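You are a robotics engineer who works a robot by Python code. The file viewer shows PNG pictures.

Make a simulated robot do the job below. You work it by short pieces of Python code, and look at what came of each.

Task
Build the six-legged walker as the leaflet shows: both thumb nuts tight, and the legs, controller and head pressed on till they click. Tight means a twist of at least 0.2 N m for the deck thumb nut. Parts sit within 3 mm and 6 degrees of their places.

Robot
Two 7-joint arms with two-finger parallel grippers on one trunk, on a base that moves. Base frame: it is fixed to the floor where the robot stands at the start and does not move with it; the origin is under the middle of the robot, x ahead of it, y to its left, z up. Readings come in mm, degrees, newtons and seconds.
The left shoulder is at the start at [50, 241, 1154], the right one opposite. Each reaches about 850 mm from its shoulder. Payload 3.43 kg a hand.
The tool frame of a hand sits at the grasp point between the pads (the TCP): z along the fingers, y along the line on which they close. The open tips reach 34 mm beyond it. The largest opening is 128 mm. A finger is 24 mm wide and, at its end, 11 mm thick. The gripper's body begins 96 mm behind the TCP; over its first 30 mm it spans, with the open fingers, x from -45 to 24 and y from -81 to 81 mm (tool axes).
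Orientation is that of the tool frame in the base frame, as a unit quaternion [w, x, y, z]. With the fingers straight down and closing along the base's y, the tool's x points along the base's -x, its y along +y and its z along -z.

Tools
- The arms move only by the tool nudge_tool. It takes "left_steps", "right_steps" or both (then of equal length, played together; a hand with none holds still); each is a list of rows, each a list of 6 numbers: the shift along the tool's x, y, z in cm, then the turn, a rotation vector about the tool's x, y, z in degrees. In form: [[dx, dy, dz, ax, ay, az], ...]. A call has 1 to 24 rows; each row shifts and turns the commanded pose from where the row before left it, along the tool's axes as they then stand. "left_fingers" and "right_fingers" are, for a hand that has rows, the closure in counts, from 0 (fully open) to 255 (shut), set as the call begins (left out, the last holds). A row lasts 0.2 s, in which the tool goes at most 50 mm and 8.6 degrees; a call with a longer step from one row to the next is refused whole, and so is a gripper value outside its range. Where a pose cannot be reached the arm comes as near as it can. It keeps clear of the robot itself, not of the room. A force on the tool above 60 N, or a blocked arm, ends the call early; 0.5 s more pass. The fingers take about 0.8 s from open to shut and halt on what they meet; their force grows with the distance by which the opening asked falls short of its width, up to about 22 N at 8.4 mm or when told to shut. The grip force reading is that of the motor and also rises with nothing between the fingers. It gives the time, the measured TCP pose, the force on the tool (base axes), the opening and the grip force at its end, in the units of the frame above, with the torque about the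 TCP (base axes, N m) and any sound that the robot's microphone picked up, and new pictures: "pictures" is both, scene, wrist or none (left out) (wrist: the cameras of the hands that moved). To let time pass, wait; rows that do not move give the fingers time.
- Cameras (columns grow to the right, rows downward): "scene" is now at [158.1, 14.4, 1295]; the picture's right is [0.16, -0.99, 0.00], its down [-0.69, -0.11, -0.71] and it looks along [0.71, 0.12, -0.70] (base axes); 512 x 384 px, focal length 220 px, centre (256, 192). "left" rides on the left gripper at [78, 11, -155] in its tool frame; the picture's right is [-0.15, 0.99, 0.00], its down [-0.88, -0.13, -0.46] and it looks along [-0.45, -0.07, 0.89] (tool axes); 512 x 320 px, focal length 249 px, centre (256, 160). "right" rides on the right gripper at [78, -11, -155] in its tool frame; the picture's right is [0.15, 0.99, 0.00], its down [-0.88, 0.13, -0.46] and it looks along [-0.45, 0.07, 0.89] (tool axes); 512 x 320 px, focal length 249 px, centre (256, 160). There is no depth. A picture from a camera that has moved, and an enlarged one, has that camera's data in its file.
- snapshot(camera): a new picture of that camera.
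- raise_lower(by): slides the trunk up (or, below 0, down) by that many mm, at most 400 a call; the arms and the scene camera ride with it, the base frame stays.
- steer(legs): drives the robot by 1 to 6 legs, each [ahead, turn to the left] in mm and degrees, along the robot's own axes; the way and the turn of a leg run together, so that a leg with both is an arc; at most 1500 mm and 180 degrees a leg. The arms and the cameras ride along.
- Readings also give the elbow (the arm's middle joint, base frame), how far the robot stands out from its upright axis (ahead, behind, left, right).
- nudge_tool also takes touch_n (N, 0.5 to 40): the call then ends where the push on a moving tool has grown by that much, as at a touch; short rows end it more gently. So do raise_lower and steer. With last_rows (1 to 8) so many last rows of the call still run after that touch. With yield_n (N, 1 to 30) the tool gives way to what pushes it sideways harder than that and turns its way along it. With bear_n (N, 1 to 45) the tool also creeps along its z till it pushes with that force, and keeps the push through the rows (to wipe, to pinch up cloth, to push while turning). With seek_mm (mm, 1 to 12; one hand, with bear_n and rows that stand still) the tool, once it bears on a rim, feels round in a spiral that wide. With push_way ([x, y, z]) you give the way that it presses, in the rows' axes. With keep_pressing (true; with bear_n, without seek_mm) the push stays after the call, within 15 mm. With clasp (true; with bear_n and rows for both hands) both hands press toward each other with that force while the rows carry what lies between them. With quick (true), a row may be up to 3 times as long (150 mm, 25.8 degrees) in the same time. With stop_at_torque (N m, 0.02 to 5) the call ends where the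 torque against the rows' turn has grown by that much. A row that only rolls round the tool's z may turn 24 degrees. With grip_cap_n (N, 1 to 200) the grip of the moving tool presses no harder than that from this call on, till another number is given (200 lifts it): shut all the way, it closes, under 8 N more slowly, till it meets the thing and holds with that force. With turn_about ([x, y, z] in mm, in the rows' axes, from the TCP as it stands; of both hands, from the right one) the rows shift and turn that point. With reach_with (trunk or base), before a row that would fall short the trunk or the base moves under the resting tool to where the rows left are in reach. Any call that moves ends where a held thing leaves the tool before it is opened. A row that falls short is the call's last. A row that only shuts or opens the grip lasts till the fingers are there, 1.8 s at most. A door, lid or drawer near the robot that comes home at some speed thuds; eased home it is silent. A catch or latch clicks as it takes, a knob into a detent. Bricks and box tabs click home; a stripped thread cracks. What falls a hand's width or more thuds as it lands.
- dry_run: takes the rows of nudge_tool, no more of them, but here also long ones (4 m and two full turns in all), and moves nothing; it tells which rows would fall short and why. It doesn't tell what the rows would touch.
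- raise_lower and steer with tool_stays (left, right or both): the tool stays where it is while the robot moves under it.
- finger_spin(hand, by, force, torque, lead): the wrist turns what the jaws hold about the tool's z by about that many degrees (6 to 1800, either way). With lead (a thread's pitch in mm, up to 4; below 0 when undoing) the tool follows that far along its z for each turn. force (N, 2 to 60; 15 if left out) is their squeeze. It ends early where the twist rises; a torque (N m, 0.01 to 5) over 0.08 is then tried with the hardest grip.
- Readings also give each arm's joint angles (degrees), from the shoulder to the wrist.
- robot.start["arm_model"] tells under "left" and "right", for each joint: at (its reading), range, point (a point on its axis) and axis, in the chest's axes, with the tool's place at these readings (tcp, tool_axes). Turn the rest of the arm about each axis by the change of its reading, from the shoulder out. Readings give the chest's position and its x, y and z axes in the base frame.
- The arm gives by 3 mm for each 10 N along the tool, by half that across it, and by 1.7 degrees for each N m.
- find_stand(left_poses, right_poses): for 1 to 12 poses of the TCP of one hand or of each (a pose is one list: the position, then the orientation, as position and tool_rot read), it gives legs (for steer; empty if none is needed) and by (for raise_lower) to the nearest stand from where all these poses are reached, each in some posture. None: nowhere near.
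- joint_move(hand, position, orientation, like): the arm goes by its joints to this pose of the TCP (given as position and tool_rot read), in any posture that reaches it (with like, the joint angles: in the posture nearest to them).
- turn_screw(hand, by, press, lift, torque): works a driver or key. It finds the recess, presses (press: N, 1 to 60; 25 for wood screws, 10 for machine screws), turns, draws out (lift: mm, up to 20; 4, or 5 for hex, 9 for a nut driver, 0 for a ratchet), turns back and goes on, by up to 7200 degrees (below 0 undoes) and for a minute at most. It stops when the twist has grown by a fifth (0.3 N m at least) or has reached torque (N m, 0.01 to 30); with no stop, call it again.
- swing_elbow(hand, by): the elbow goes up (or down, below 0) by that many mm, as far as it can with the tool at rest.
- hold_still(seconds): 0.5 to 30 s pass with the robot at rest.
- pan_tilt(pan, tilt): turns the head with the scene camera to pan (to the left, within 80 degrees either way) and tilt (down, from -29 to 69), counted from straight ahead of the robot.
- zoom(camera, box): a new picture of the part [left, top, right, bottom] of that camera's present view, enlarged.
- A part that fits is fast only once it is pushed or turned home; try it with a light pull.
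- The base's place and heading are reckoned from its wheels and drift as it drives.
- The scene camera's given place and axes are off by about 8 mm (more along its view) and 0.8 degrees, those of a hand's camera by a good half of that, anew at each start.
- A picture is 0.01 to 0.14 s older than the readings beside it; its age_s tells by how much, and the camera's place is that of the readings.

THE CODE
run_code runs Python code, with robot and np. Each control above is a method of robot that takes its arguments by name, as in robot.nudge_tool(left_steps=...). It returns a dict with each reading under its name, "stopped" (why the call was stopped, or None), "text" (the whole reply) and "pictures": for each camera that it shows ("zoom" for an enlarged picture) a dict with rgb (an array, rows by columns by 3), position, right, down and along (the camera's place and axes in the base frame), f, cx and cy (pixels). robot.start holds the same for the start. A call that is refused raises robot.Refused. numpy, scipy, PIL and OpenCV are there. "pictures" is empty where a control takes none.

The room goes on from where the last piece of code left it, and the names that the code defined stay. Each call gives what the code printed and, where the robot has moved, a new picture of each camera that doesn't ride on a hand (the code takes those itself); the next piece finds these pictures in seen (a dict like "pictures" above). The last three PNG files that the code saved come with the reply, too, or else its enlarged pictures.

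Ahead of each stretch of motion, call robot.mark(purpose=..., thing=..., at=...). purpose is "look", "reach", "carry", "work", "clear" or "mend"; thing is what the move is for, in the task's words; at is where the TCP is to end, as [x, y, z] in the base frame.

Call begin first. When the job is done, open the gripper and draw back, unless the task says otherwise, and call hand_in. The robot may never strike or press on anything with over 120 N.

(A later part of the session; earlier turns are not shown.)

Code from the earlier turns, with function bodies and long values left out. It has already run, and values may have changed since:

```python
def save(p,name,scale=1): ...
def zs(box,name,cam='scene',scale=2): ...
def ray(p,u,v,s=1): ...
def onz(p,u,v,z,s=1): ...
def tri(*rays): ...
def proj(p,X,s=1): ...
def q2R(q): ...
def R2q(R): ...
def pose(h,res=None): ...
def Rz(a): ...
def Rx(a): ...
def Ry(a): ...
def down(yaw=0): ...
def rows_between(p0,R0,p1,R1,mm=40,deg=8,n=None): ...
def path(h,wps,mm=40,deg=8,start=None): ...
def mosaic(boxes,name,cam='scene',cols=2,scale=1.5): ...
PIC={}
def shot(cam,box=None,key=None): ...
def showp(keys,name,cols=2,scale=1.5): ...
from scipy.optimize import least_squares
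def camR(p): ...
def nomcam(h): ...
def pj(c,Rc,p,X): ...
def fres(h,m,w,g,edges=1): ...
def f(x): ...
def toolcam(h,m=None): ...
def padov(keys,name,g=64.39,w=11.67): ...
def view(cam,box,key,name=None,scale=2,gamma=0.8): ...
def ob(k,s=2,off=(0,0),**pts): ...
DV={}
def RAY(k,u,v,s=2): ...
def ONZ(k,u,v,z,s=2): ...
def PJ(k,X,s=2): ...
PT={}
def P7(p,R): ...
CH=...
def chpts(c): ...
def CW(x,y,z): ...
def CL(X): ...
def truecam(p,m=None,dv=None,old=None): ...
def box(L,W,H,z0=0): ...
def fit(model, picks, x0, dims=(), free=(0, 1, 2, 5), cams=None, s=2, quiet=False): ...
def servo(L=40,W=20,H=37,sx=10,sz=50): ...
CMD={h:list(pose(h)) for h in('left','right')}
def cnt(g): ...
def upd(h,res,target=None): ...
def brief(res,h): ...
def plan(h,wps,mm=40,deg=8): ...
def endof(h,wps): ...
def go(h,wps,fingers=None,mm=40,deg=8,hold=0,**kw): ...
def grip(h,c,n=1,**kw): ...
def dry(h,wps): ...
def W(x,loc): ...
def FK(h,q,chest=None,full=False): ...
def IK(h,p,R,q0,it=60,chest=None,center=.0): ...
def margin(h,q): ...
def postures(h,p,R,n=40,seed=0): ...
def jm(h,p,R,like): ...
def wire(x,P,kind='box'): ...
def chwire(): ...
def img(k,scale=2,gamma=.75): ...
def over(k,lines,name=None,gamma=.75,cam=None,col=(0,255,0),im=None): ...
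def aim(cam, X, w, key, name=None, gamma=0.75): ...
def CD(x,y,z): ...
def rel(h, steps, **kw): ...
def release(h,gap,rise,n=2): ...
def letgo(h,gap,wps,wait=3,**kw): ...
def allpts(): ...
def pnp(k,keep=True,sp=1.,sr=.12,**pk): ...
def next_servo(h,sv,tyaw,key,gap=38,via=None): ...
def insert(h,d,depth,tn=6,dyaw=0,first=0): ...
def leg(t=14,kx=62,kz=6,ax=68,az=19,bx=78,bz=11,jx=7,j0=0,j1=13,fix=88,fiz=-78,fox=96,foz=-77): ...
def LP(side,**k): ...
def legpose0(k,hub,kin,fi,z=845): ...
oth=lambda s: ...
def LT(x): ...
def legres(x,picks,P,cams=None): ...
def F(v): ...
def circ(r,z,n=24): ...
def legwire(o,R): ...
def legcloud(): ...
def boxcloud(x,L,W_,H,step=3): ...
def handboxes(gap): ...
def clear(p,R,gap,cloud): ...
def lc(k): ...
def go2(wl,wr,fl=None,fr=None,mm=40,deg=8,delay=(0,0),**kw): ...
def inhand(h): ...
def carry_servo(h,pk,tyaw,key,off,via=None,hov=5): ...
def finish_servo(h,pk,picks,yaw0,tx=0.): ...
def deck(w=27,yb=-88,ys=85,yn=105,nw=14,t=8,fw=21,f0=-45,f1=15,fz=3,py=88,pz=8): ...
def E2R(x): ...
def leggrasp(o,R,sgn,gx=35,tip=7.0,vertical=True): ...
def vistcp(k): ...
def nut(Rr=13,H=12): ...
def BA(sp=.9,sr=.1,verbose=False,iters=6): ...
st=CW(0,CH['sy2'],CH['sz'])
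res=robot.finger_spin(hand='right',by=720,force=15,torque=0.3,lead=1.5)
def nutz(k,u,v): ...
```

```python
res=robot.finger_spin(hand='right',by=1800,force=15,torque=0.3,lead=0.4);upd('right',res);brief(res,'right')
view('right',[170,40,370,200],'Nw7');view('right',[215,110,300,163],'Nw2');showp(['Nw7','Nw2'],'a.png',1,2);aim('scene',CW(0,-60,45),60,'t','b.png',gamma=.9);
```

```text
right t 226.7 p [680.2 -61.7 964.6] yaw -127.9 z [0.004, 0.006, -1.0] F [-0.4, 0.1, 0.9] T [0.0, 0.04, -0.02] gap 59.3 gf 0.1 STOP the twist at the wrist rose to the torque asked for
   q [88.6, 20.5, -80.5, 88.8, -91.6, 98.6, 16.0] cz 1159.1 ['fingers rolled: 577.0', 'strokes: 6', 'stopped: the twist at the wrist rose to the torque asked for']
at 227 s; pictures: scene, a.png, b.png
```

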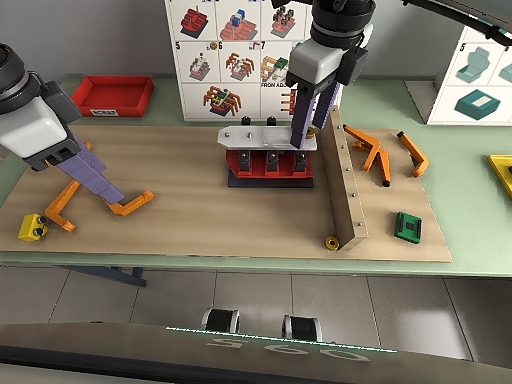

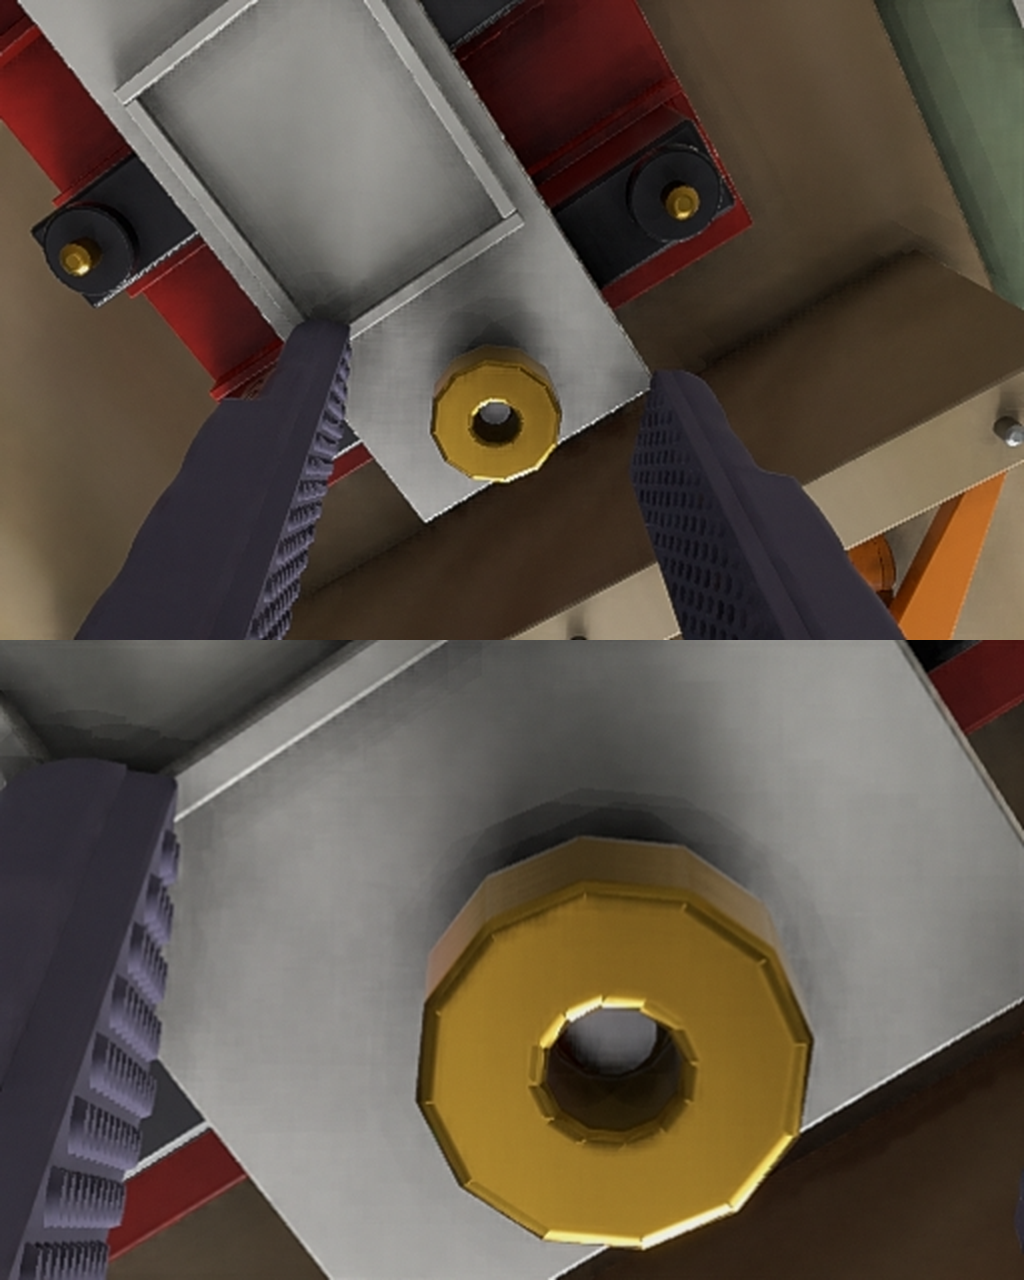

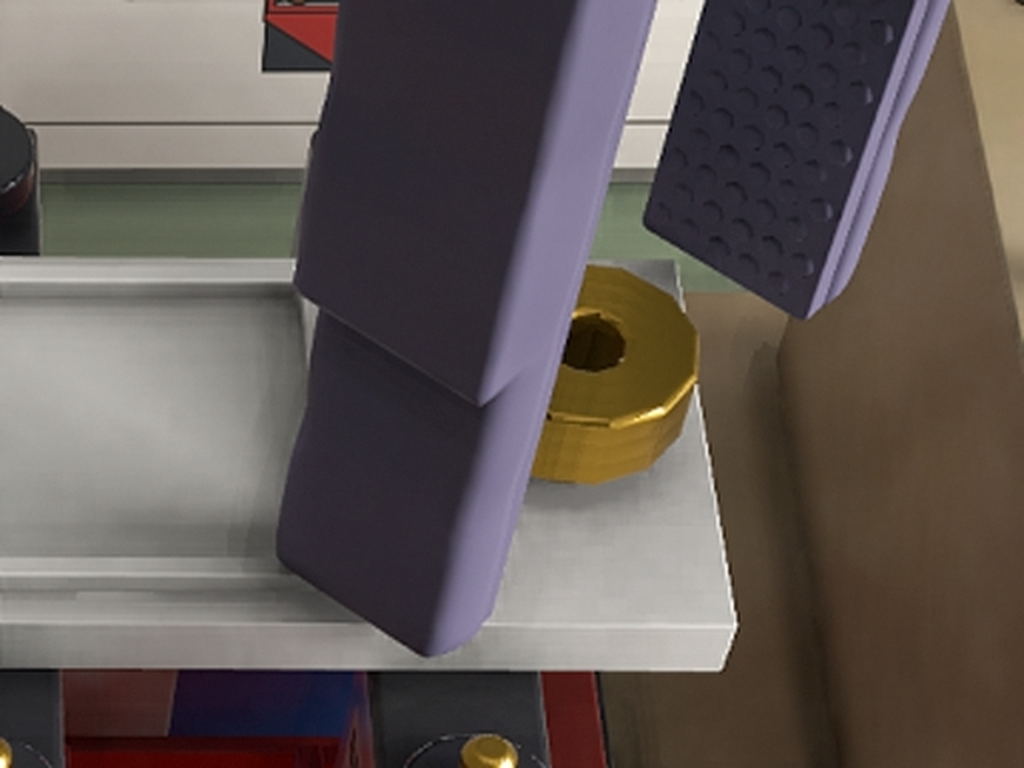

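```python
print(res['text'])
aim('scene',CW(0,-10,0),125,'S11');over('S11',chwire()+[[PT[n],PT[n]-[0,0,6]] for n in['sF1','sF2','sF3','sN1','sN2','sN3','peg3','peg4','peg5','baseNL','baseNR']],'a.png')
aim('scene',PT['nut2'],45,'t','b.png',gamma=.7);view('right',None,'Nw8','c.png');
```

```text
clock: 226.7
left_position: [537.7, 287.1, 964.1]
left_tool_rot: [0.002, 0.379, 0.925, 0.0]
left_ft_force: [0.4, 0.0, 0.1]
left_mean force: [-0.06, 0.08, 0.09]
left_wrist_torque: [0.03, 0.0, 0.01]
left_finger_gap: 67.3
left_gripper_force: 0.1
left_joint angles: [88.3, 72.4, -79.2, 130.5, 95.4, -97.1, 13.7]
left_elbow: [363.6, 529.6, 1157.5]
right_position: [680.2, -61.7, 964.6]
right_tool_rot: [-0.002, 0.898, 0.439, 0.003]
right_ft_force: [-0.4, 0.1, 0.9]
right_mean force: [-0.06, 0.03, 0.01]
right_wrist_torque: [0.0, 0.04, -0.02]
right_finger_gap: 59.3
right_gripper_force: 0.1
right_joint angles: [88.6, 20.5, -80.5, 88.8, -91.6, 98.6, 16.0]
right_elbow: [550.1, -329.7, 1155.0]
trunk travel left (down, up): [-330.0, 71.0]
robot x, y, heading: [204.4, -0.1, 0.1]
stands out: [543.0, 280.0, 594.0, 395.0]
chest position: [202.4, -0.4, 1159.1]
chest axes: [[1.0, 0.0019, 0.0], [-0.0019, 1.0, 0.0], [0.0, 0.0, 1.0]]
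head pan, tilt: [5.0, 59.9]
fingers rolled: 577.0
strokes: 6
stopped: the twist at the wrist rose to the torque asked for
at 227 s; pictures: a.png, b.png, c.png
```

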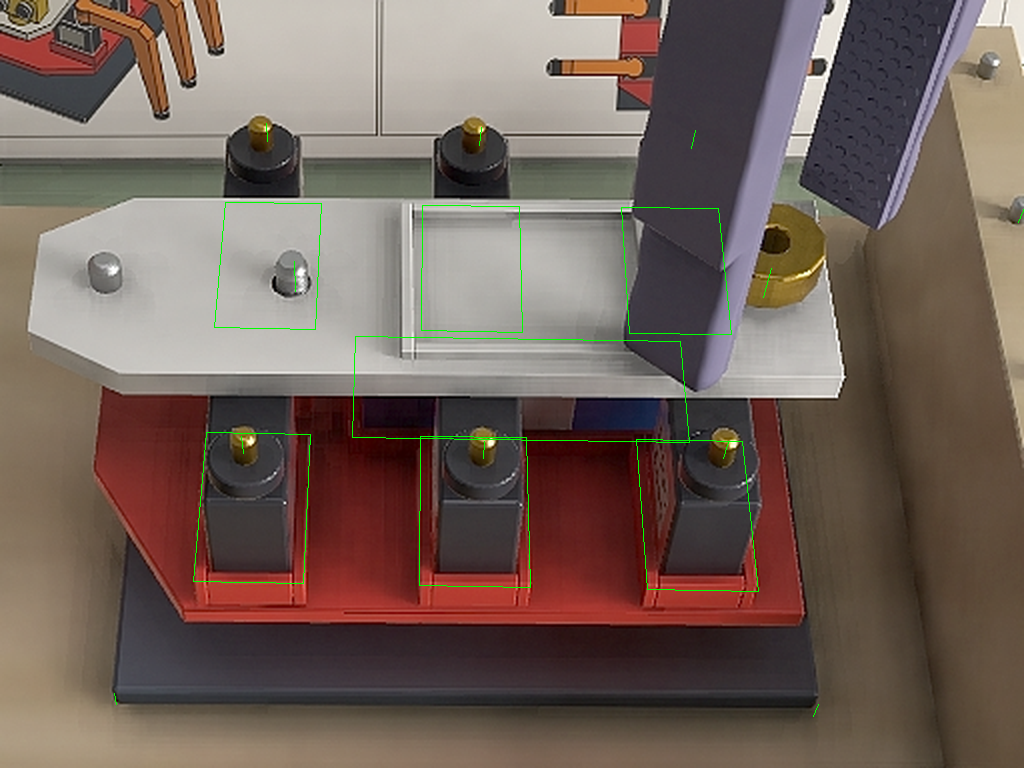

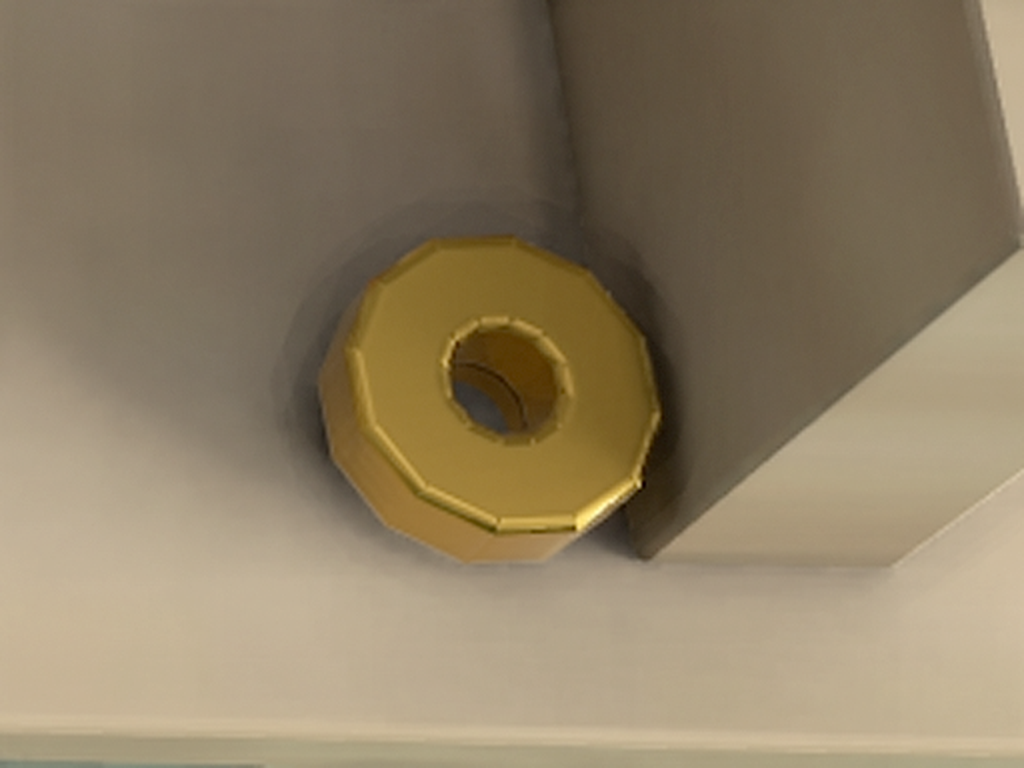

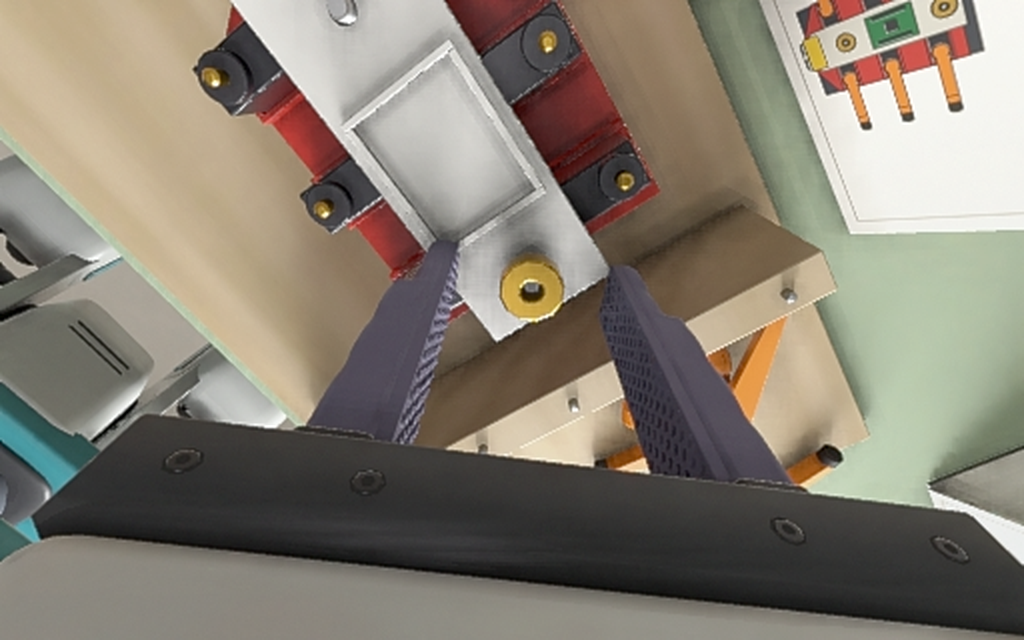

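```python
LOC={n:CL(PT[n]) for n in['sF1','sF2','sF3','sN1','sN2','sN3','ffM','ffP','fbM','fbP','baseNL','baseNR']}
for n in('ffM','ffP','fbM','fbP'):LOC[n][2]=36.7
LOC.update({n:CL(v) for n,v in chpts(CH).items()})
def allpts():
    P=dict(PT);P.update({n:CW(*v) for n,v in LOC.items()});return P
def rechassis(picks):
    x,_=fit(lambda:LOC,picks,[CH['cx'],CH['cy'],CH['cz'],0,0,CH['yaw']],free=(0,1,5));CH.update(cx=x[0],cy=x[1],yaw=x[5])
def pnp(k,sp=1.2,sr=.12,**pk):
    P=allpts();p=PIC[k];X=np.array([P[n] for n in pk]);uv=np.array(list(pk.values()),float)
    def F(d):
        c,Rc=truecam(p,dv=d);return np.r_[(pj(c,Rc,p,X)*2-uv).ravel()/2,d[:3]/sp,d[3:]/sr]
    so=least_squares(F,np.zeros(6),loss='soft_l1',f_scale=2);DV[p['view']]=so.x
    print(k,'dv',np.round(so.x,2).tolist(),'res',np.round(so.fun[:-6]*2).astype(int).tolist())
print([round(CH[k],2) for k in('cx','cy','yaw')])
PT['peg6']=PT['peg5']+(PT['peg5']-PT['peg1'])/4
pnp('S11',peg6=(991,59),peg5=(1022,203))
rechassis({'S11':dict(sF1=(259,123),sF2=(474,125),sN1=(243,435),sN2=(484,436),sN3=(727,438),st1=(291,260),pNR=(804,613),pNL=(184,611),pnN=(93,469),N1a=(195,581),N1b=(306,581),N2a=(419,582),N2b=(530,582),N3a=(644,583),N3b=(755,584),ffP=(403,203),ffM=(401,357),baseNL=(114,694),baseNR=(818,694))})
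pnp('Nw7',sF3=(682,205),sN2=(74,260),ffM=(115,94),fbP=(524,223),pFR=(752,222),peg6=(1014,435))
pnp('Nw8',sF3=(625,181),sN2=(321,210),sN1=(209,78),sF2=(548,42),st1=(341,9),ffM=(342,126),ffP=(451,41),fbP=(546,191),pFR=(661,190),peg6=(790,297),peg5=(574,407))
X,e=tri(RAY('S11',775,241),RAY('Nw7',496,423));print('nut top',CL(X),e)
X,e=tri(RAY('S11',845,375),RAY('Nw7',426,522));print('deck corner',CL(X),e)
print('nut2 top',PT['nut2'],'rack foot',PT['rBR'])
aim('scene',CW(0,-69,45),42,'t','b.png',gamma=.7);
```

```text
[672.21, 5.91, 3.42]
S11 dv [-0.34, -0.44, -0.21, -0.02, 0.04, -0.03] res [0, 0, 1, 0]
pose [672.81, 6.26, 892.87, 0.0, 0.0, 4.23] dims [] res [1, -1, 1, -1, -1, 0, 0, 1, 0, -3, 0, 0, 0, 1, 0, 0, 0, 2, -1, 0, -2, 0, 1, 0, 0, 0, 3, 0, 3, -1, -3, 1, 0, -4, 1, -1, -1, 2]
Nw7 dv [0.15, -1.13, -0.13, -0.04, 0.05, 0.0] res [-1, 0, -1, 5, 2, -2, 2, -1, -1, 2, 0, -1]
Nw8 dv [-0.11, -1.05, 0.32, -0.03, 0.01, 0.11] res [0, 1, 0, 2, 1, 1, -1, 1, -4, 0, 1, -1, 0, -2, 1, 0, -2, 2, 0, 0, 102, -52]
nut top [  0.3 -69.5  48.7] [0.2, 0.2]
deck corner [-28.4 -85.9  34.5] [0.0, 0.0]
nut2 top [ 491.4 -119.8  846.9] rack foot [ 482.6 -154.8  833.6]
at 227 s; pictures: b.png
```

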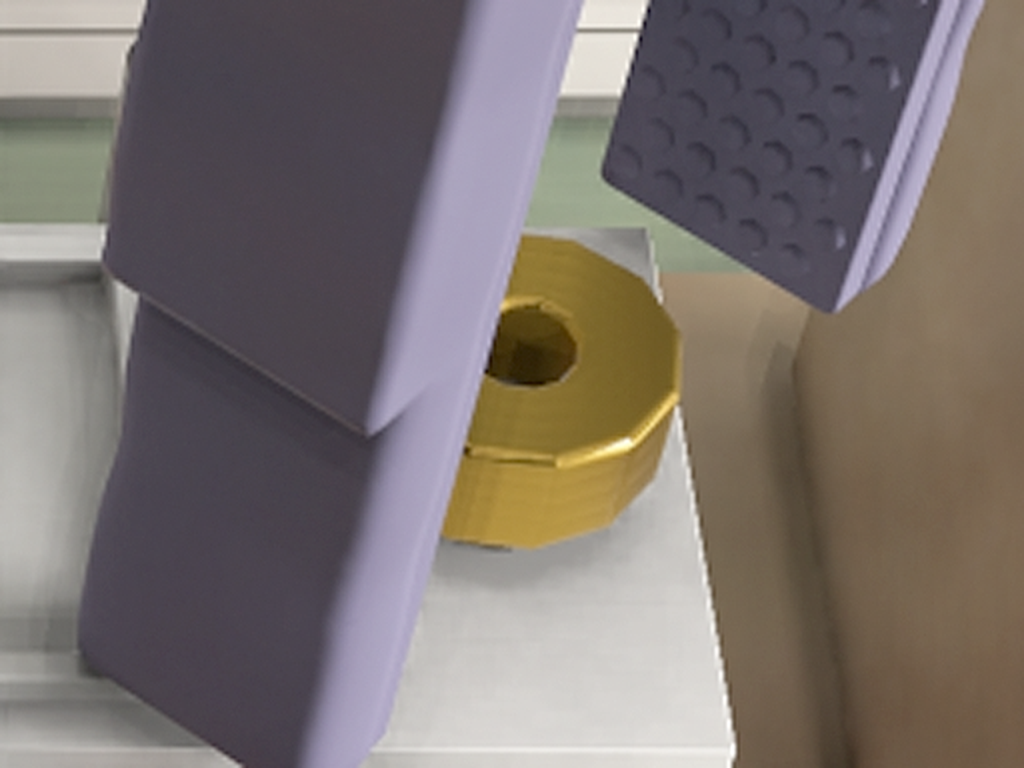

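```python
def RKD(x,y,z):return Rz(3.42)@np.array([x,y,z],float)
gn=PT['nut2']+RKD(0,1.0,0);gn[2]=871;p0=CMD['right'][0];tR=down(3.42-90)
robot.mark(purpose='reach',thing='thumb nut',at=gn.tolist())
res=go('right',[(p0+[0,0,22],None,12),(p0+[-30,-8,32],down(-118)),(gn+[12,4,112],tR),(gn+[0,0,90],None,12)])
aim('right',PT['nut2']+[0,0,30],150,'R10','a.png');aim('scene',CW(0,-10,35),100,'S12','b.png',gamma=1);
```

```text
err [-1.9  0.4  1.3] [0.08, 0.08, -0.02]
right t 229.4 p [ 489.5 -118.4  962.3] yaw -86.6 z [-0.001, 0.001, -1.0] F [-0.3, -0.2, 0.1] T [-0.01, 0.01, 0.03] gap 59.3 gf 0.0  
   q [89.5, 37.9, -79.9, 135.0, -83.2, 97.2, 4.3] cz 1157.7 ["right joints allow a turn about the tool's z of: [170.0, -170.0]"]
at 229 s; pictures: scene, a.png, b.png
```

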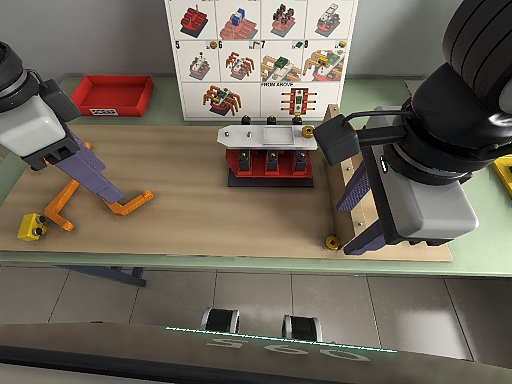

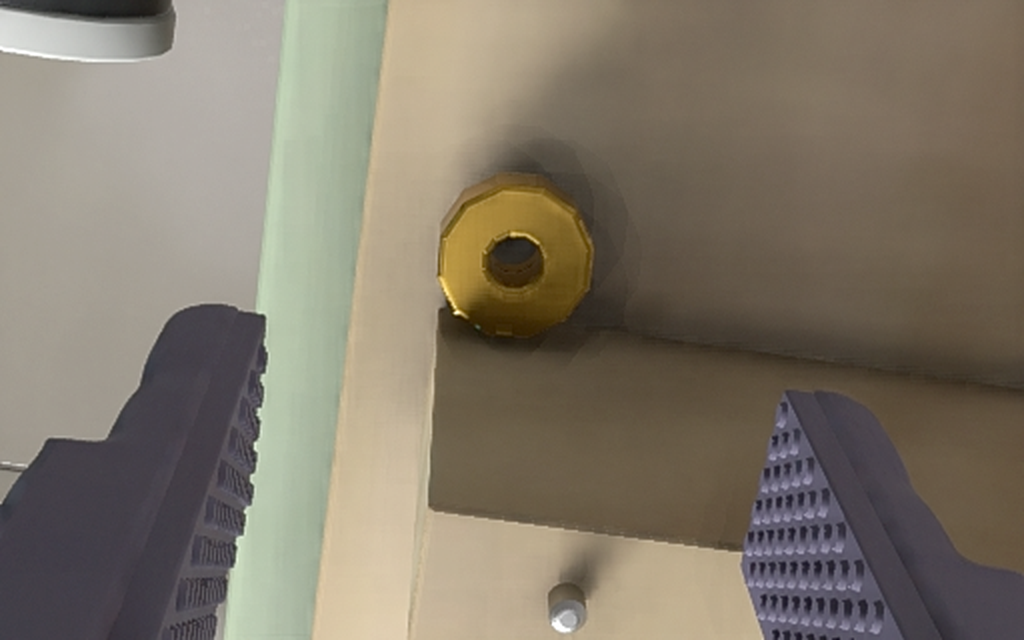

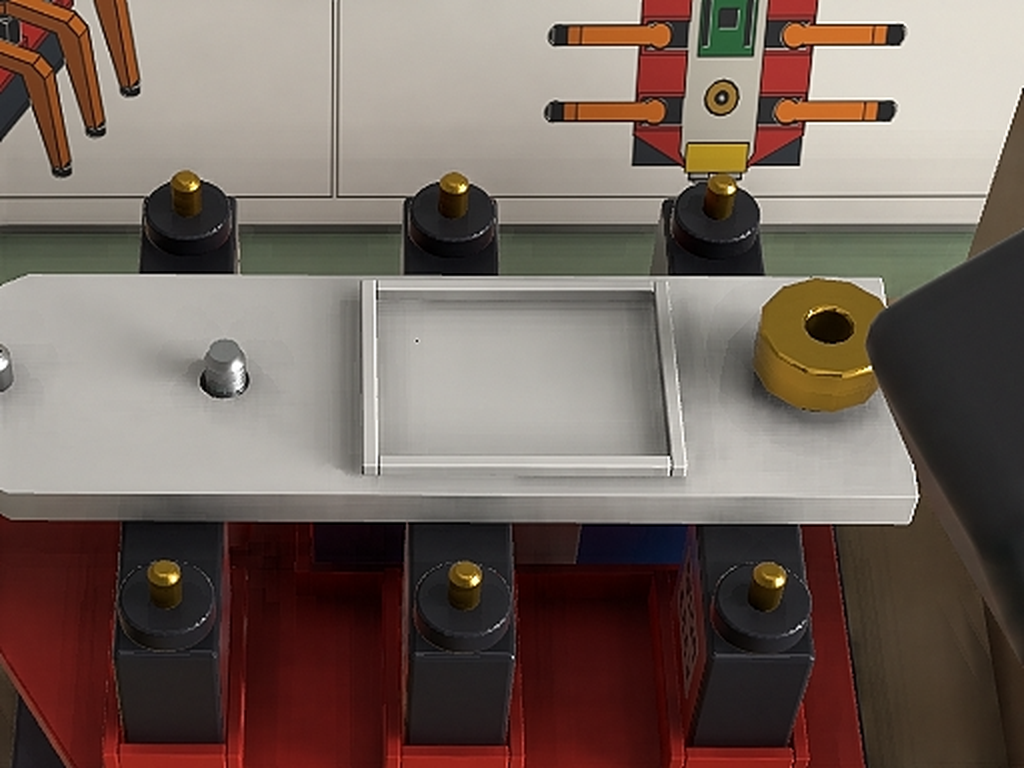

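```python
pnp('R10',sp=1.5,nut2=(514,262),peg1=(566,615),rTL=(430,510))
p,R=vistcp('R10');n_=(PT['nut2']-p)@R;print('nut in tool',n_,'rack edge',[(ONZ('R10',u,v,PT['peg1'][2]-5.5)-p)@R for u,v in[(430,510),(740,551)]])
h='right';p0,R0_=CMD[h];d=R0_@np.array([n_[0]+.2,n_[1],0]);dz=n_[2]-26.2
res=go(h,[(p0+d+[0,0,-20],None,7)],fingers=cnt(38),touch_n=5)
if not res['stopped']:
    p0=CMD[h][0];res=go(h,[(p0+[0,0,-55],None,14),(p0+[0,0,20-dz],None,8)])
    if not res['stopped'] and np.linalg.norm(res['right_ft_force'])<4:res=grip(h,255)
view('right',[205,95,325,170],'R11','a.png');
```

```text
R10 dv [-1.13, 0.07, -0.18, -0.04, -0.01, -0.03] res [1, 2, 1, 2, -2, -4]
nut in tool [ -0.8   2.6 115.4] rack edge [array([-15.3,  -7.9,  46.3]), array([-15.1,  33. ,  46.3])]
   err [-0.1  0.4  0.3] [-0.05, 0.12, -0.01]
right t 230.6 p [ 492.9 -118.6  942. ] yaw -86.6 z [-0.003, -0.0, -1.0] F [0.2, 0.5, -1.2] T [-0.02, 0.01, 0.01] gap 38.4 gf 0.0  
   q [86.9, 38.3, -82.2, 134.9, -87.4, 95.9, 3.4] cz 1157.7 ["right joints allow a turn about the tool's z of: [170.0, -170.0]"]
   err [1.9 0.5 0.5] [0.05, -0.0, -0.01]
right t 232.1 p [ 494.8 -118.3  873.1] yaw -86.6 z [-0.001, 0.001, -1.0] F [0.9, 0.0, 0.5] T [-0.01, -0.01, 0.01] gap 38.4 gf 0.0  
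   q [78.7, 38.7, -89.9, 134.1, -101.1, 91.2, 2.1] cz 1157.7 ["right joints allow a turn about the tool's z of: [170.0, -170.0]"]
right t 232.8 p [ 494.8 -118.4  873.1] yaw -86.8 z [-0.001, 0.001, -1.0] F [0.1, -0.1, -0.5] T [0.01, 0.0, -0.01] gap 24.6 gf 21.6  
   q [78.7, 38.7, -89.9, 134.1, -101.1, 91.1, 2.1] cz 1157.6 ["right joints allow a turn about the tool's z of: [170.0, -170.0]"]
at 233 s; pictures: scene, a.png
```

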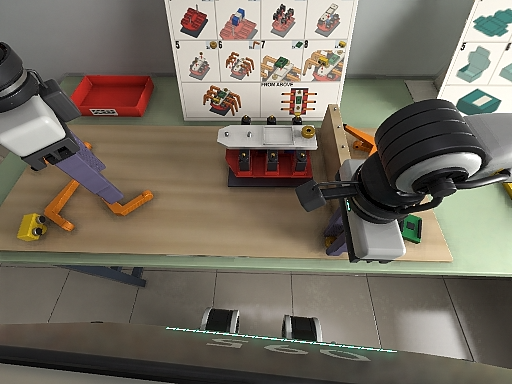

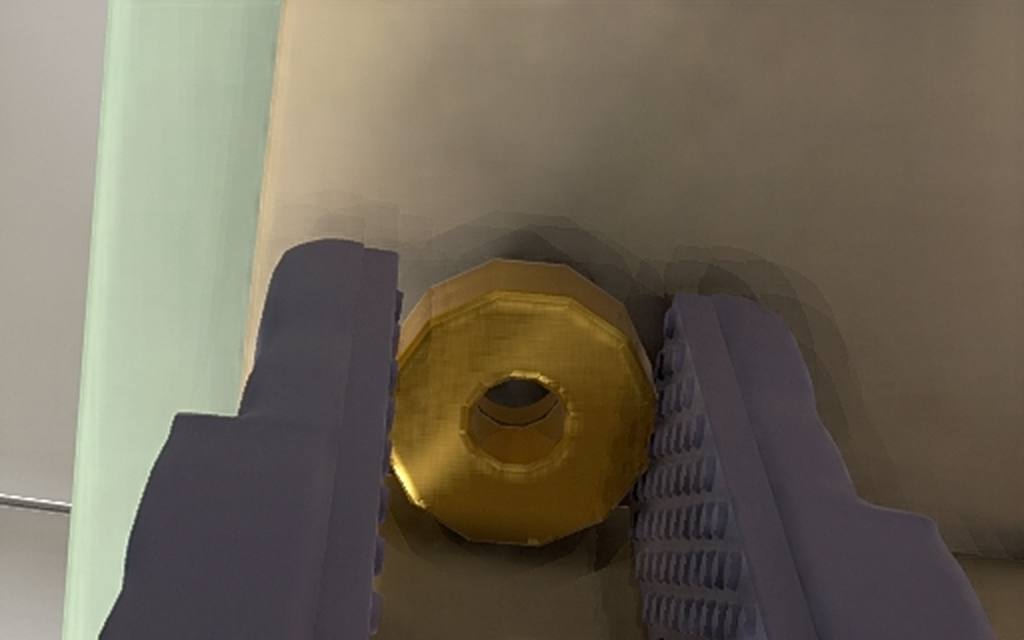

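```python
tR=down(CH['yaw']-90);off=np.array([-.1,.2,44.5]);tp=CW(0,CH['sy1'],CH['sz'])-tR@off;tp[2]-=.8
robot.mark(purpose='carry',thing='thumb nut',at=(tp-[0,0,7]).tolist())
p0=CMD['right'][0]
res=go('right',[(p0+RKD(0,5,15),None,8),(p0+RKD(5,15,105),None,30),(tp+CD(-25,-15,16),tR),(tp+[0,0,9],tR,15),(tp,None,8)])
view('right',[170,40,370,200],'Mw','a.png',gamma=1.);aim('scene',CW(0,20,35),100,'Ms','b.png',gamma=.9);view('right',None,'Mwf','c.png');
```

```text
err [ 0.2 -0.9 -0.1] [-0.01, 0.16, 0.07]
right t 236.5 p [669.5  50.4 979.1] yaw -85.7 z [-0.003, -0.0, -1.0] F [-0.1, -0.2, -0.3] T [0.01, 0.0, 0.02] gap 24.6 gf 21.8  
   q [92.3, 1.2, -82.9, 73.6, -89.7, 97.6, -21.5] cz 1161.8 ["right joints allow a turn about the tool's z of: [190.0, -150.0]"]
at 236 s; pictures: scene, a.png, b.png, c.png
```

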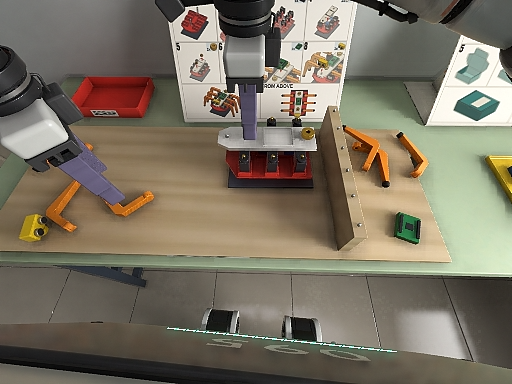

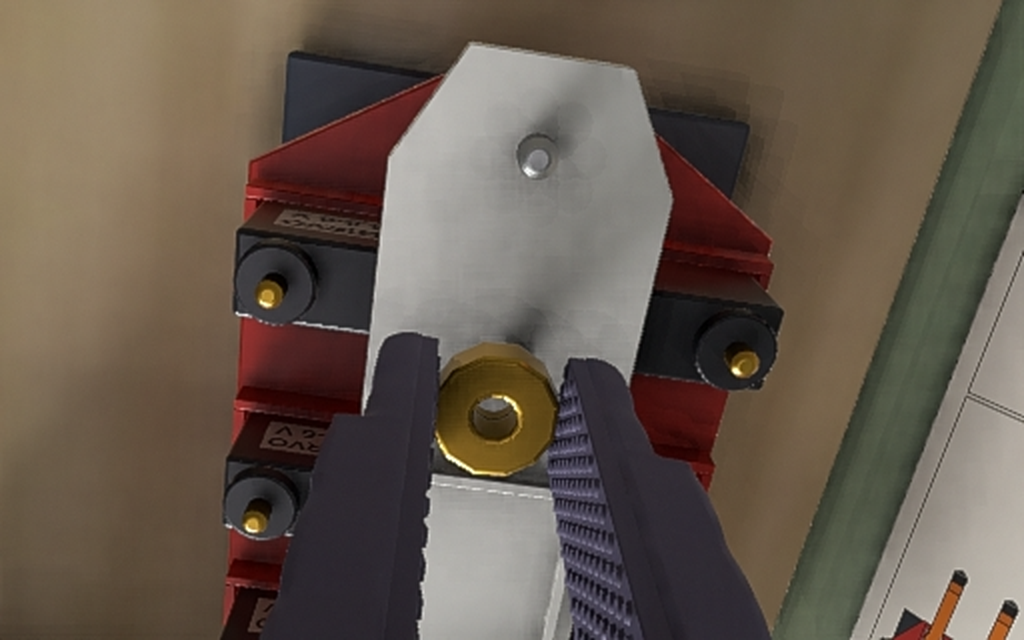

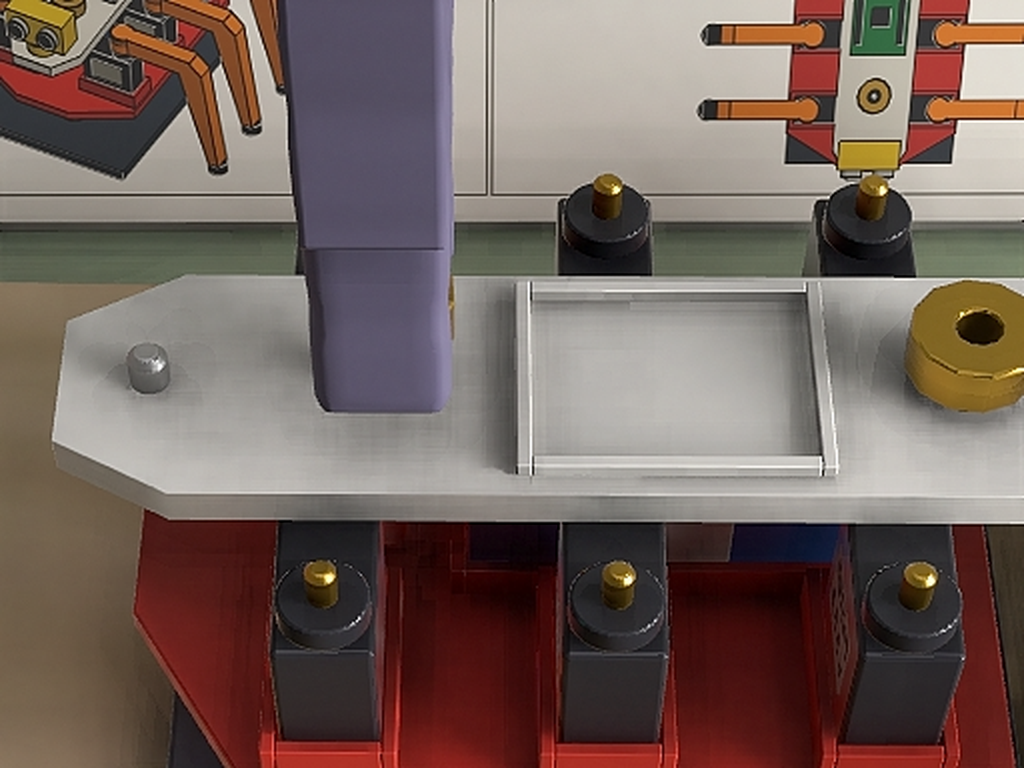

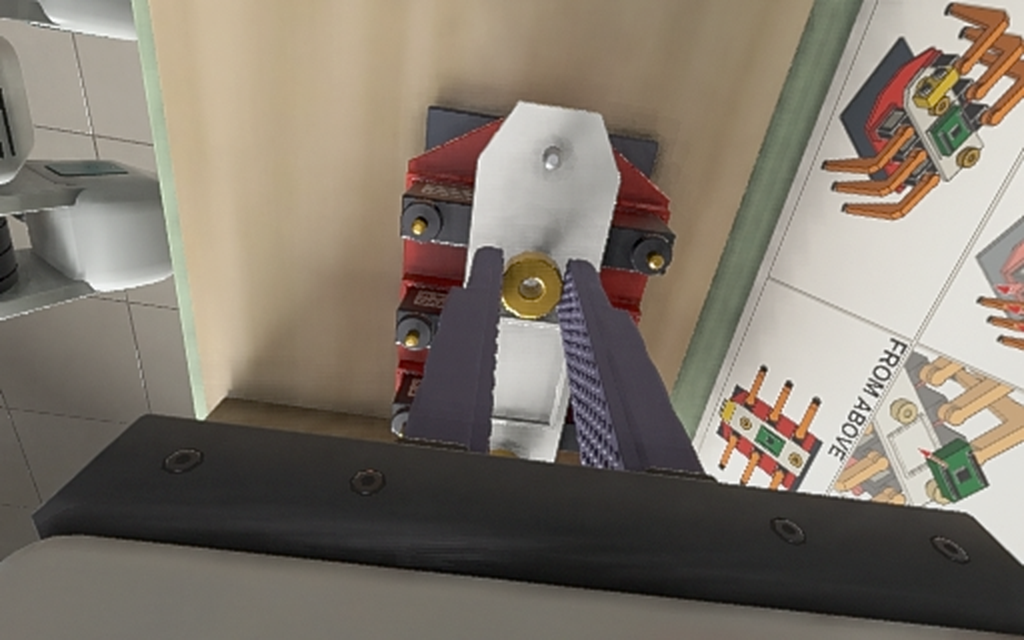

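```python
pnp('Mw',sp=1.5,sN1=(267,295),sN2=(254,523),sF1=(744,364),pNL=(251,162),pFL=(771,242),baseNL=(288,57),N1a=(245,197))
pnp('Ms',sF2=(608,182),sF3=(874,184),sN1=(319,570),sN2=(619,571),sN3=(922,572),pnN=(134,612),ffP=(517,282),ffM=(516,470),fbP=(821,283),fbM=(838,470))
X,e=tri(RAY('Mw',537,162),RAY('Ms',146,353));print('head peg',CL(X),e);LOC['hp']=CL(X)
p,R=vistcp('Mw');st=CW(0,CH['sy1'],CH['sz']);s_=(st-p)@R;print('tcp',CL(p),'stud in tool',s_)
d=CMD['right'][1]@np.array([s_[0]+.1,s_[1]-.2,0]);p0=CMD['right'][0]
if np.linalg.norm(d)<3:
    res=go('right',[(p0+d+[0,0,-1],None,3),(p0+d+[0,0,-13],None,2)],touch_n=4)
    view('right',[170,40,370,200],'Mw3');view('right',[215,110,300,163],'Nw2');showp(['Mw3','Nw2'],'a.png',1,2)
```

```text
Mw dv [-2.01, 0.09, 0.97, 0.01, 0.05, -0.06] res [1, 0, -1, 1, 0, 1, -2, 2, -1, -1, 1, -1, 2, -10]
Ms dv [-0.53, -0.45, 0.12, -0.06, 0.05, 0.04] res [1, 1, 1, 0, -1, 0, 1, 2, 0, -1, -1, 2, -1, 1, 1, -2, -2, -1, 0, -1]
head peg [-0.5 90.1 42.7] [0.2, 0.2]
tcp [-1.6 43.9 87.5] stud in tool [ 1.2  1.6 44.9]
right t 237.9 p [672.5  51.9 973.2] yaw -85.7 z [-0.003, -0.0, -1.0] F [0.1, -0.4, 0.3] T [0.0, -0.03, 0.03] gap 24.6 gf 22.3 STOP stopped in row 5 (right hand): the force on the tool changed by as much as was asked; the commanded pose now lies on the row's line, as far along as the tool got
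   q [91.9, 0.8, -83.3, 73.0, -90.1, 97.0, -21.8] cz 1161.8 ["right joints allow a turn about the tool's z of: [190.0, -150.0]", "stopped in row 5 (right hand): the force on the tool changed by as much as was asked; the commanded pose now lies on the row's line, as far along as the tool got"]
at 238 s; pictures: scene, a.png
```

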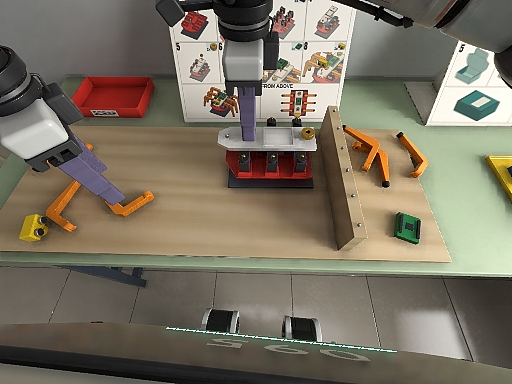

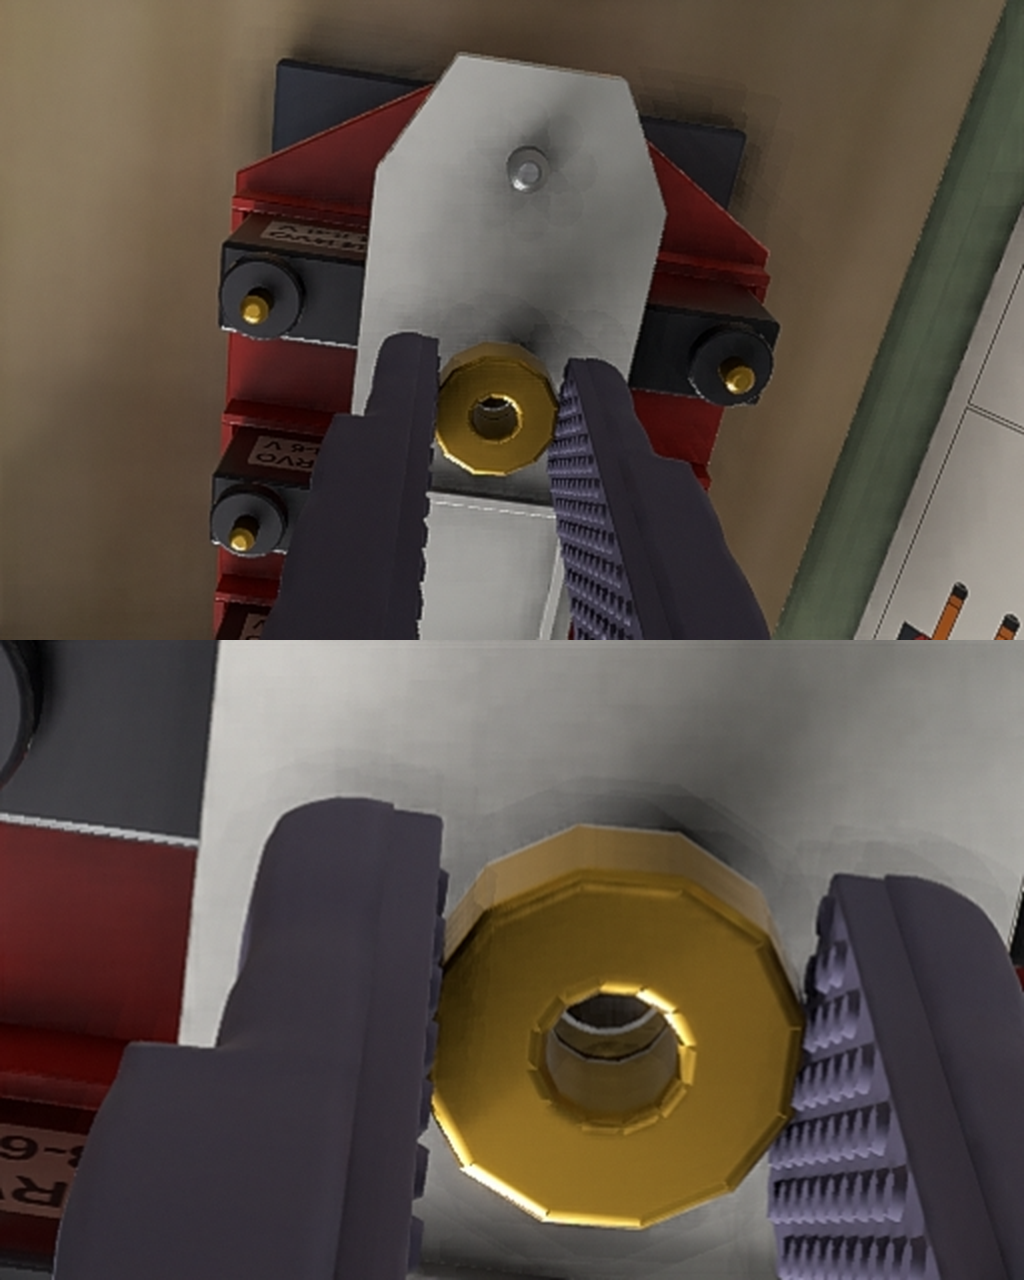

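```python
pnp('Mw3',sp=1.5,sN1=(253,310),sN2=(240,541),sF1=(740,380),pNL=(237,172),pFL=(768,254),baseNL=(277,66),hp=(526,175))
p,R=vistcp('Mw3');s_=(st-p)@R;print('tcp',CL(p),'stud in tool',s_)
if np.abs(s_[:2]-[-.1,.2]).max()<1:
    robot.mark(purpose='work',thing='thumb nut',at=(pose('right')[0]-[0,0,6]).tolist())
    res=robot.nudge_tool(right_steps=[[0]*6]*3+[[0,0,0,0,0,15]]*12,bear_n=5,turn_about=[-.1,.2,0]);upd('right',res);brief(res,'right')
    view('right',[170,40,370,200],'Mw4');view('right',[215,110,300,163],'Nw2');showp(['Mw4','Nw2'],'a.png',1,2)
```

```text
Mw3 dv [-0.33, -0.83, -0.63, 0.0, 0.02, -0.02] res [1, 0, -1, 0, -1, 1, 0, 2, -2, -1, 1, -2, 1, -1]
tcp [ 0.4 45.8 82.3] stud in tool [-0.7 -0.3 39.6]
right t 241.3 p [671.3  51.8 972.4] yaw 94.5 z [0.004, -0.001, -1.0] F [0.1, -0.5, 4.3] T [-0.02, 0.03, 0.01] gap 24.6 gf 22.2  
   q [92.3, 1.0, -84.1, 73.3, -89.7, 96.4, 158.3] cz 1161.8 ["right joints allow a turn about the tool's z of: [10.0, -330.0]"]
at 241 s; pictures: scene, a.png
```

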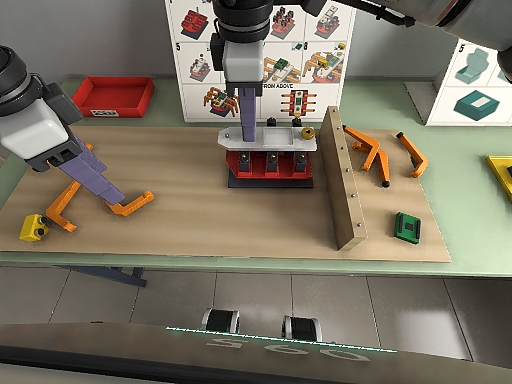

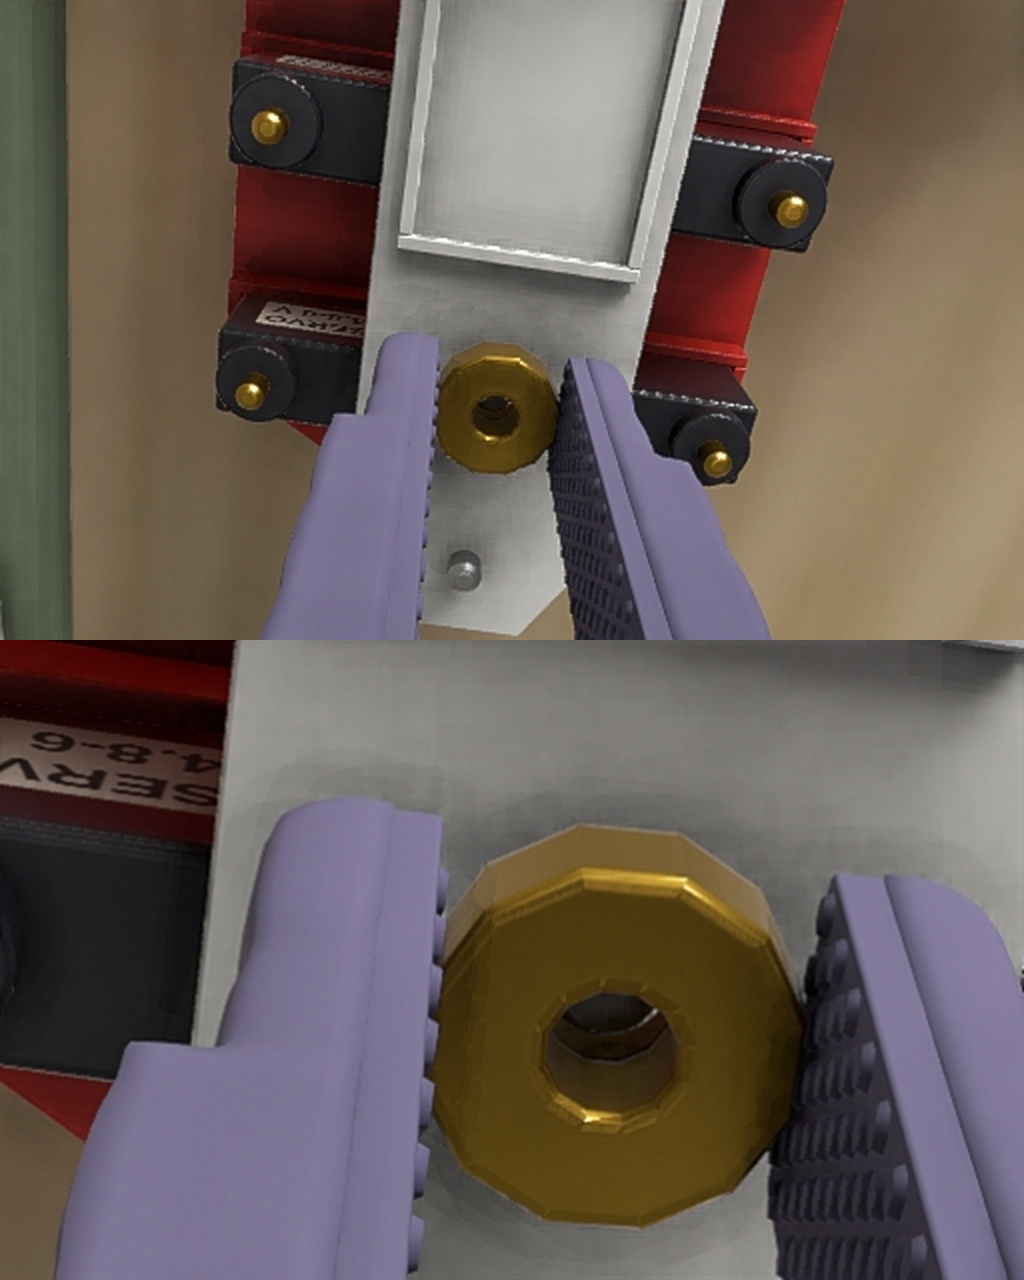

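```python
pnp('Mw4',sp=1.5,sF2=(266,127),sN2=(793,211),sF1=(249,393),sN1=(718,465),hp=(463,575),ffP=(398,246),ffM=(639,281))
p,R=vistcp('Mw4');s_=(st-p)@R;print('tcp',CL(p),'stud in tool',s_)
for k,uv in(('Mw3',(496,417)),('Mw4',(495,417))):
    o,d=RAY(k,*uv);t=((st-o)[:2]@d[:2])/(d[:2]@d[:2]);print(k,CL(o+d*t))
```

```text
Mw4 dv [-0.77, -1.62, 1.18, -0.0, 0.01, 0.06] res [2, -1, 2, 0, 1, 3, 0, 0, 2, 3, -3, -2, -7, -1]
tcp [ 0.1 44.8 81.6] stud in tool [-0.3  0.3 39. ]
Mw3 [ 0.6 45.2 54.5]
Mw4 [ 0.3 45.1 54.7]
at 241 s; pictures: none, as the robot has not moved
```

```python
res=robot.finger_spin(hand='right',by=1800,force=15,torque=0.3,lead=1.5);upd('right',res);brief(res,'right')
view('right',None,'Mw5f');view('right',[170,40,370,200],'Mw5','a.png');aim('scene',CW(0,0,0),125,'S13');over('S13',chwire()+[[CW(*LOC[n]),CW(*LOC[n])-[0,0,6]] for n in['sF1','sF2','sF3','sN1','sN2','sN3','baseNL','baseNR']],'b.png');
```

```text
right t 309.4 p [670.6  52.3 969.8] yaw 104.0 z [0.007, 0.005, -1.0] F [-0.9, 0.5, -1.1] T [-0.01, 0.04, -0.02] gap 38.7 gf 0.1  
   q [96.0, 1.4, -89.8, 73.8, -84.6, 91.7, 148.7] cz 1161.8 ['fingers rolled: 1070.0', 'strokes: 7']
at 309 s; pictures: scene, a.png, b.png
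```

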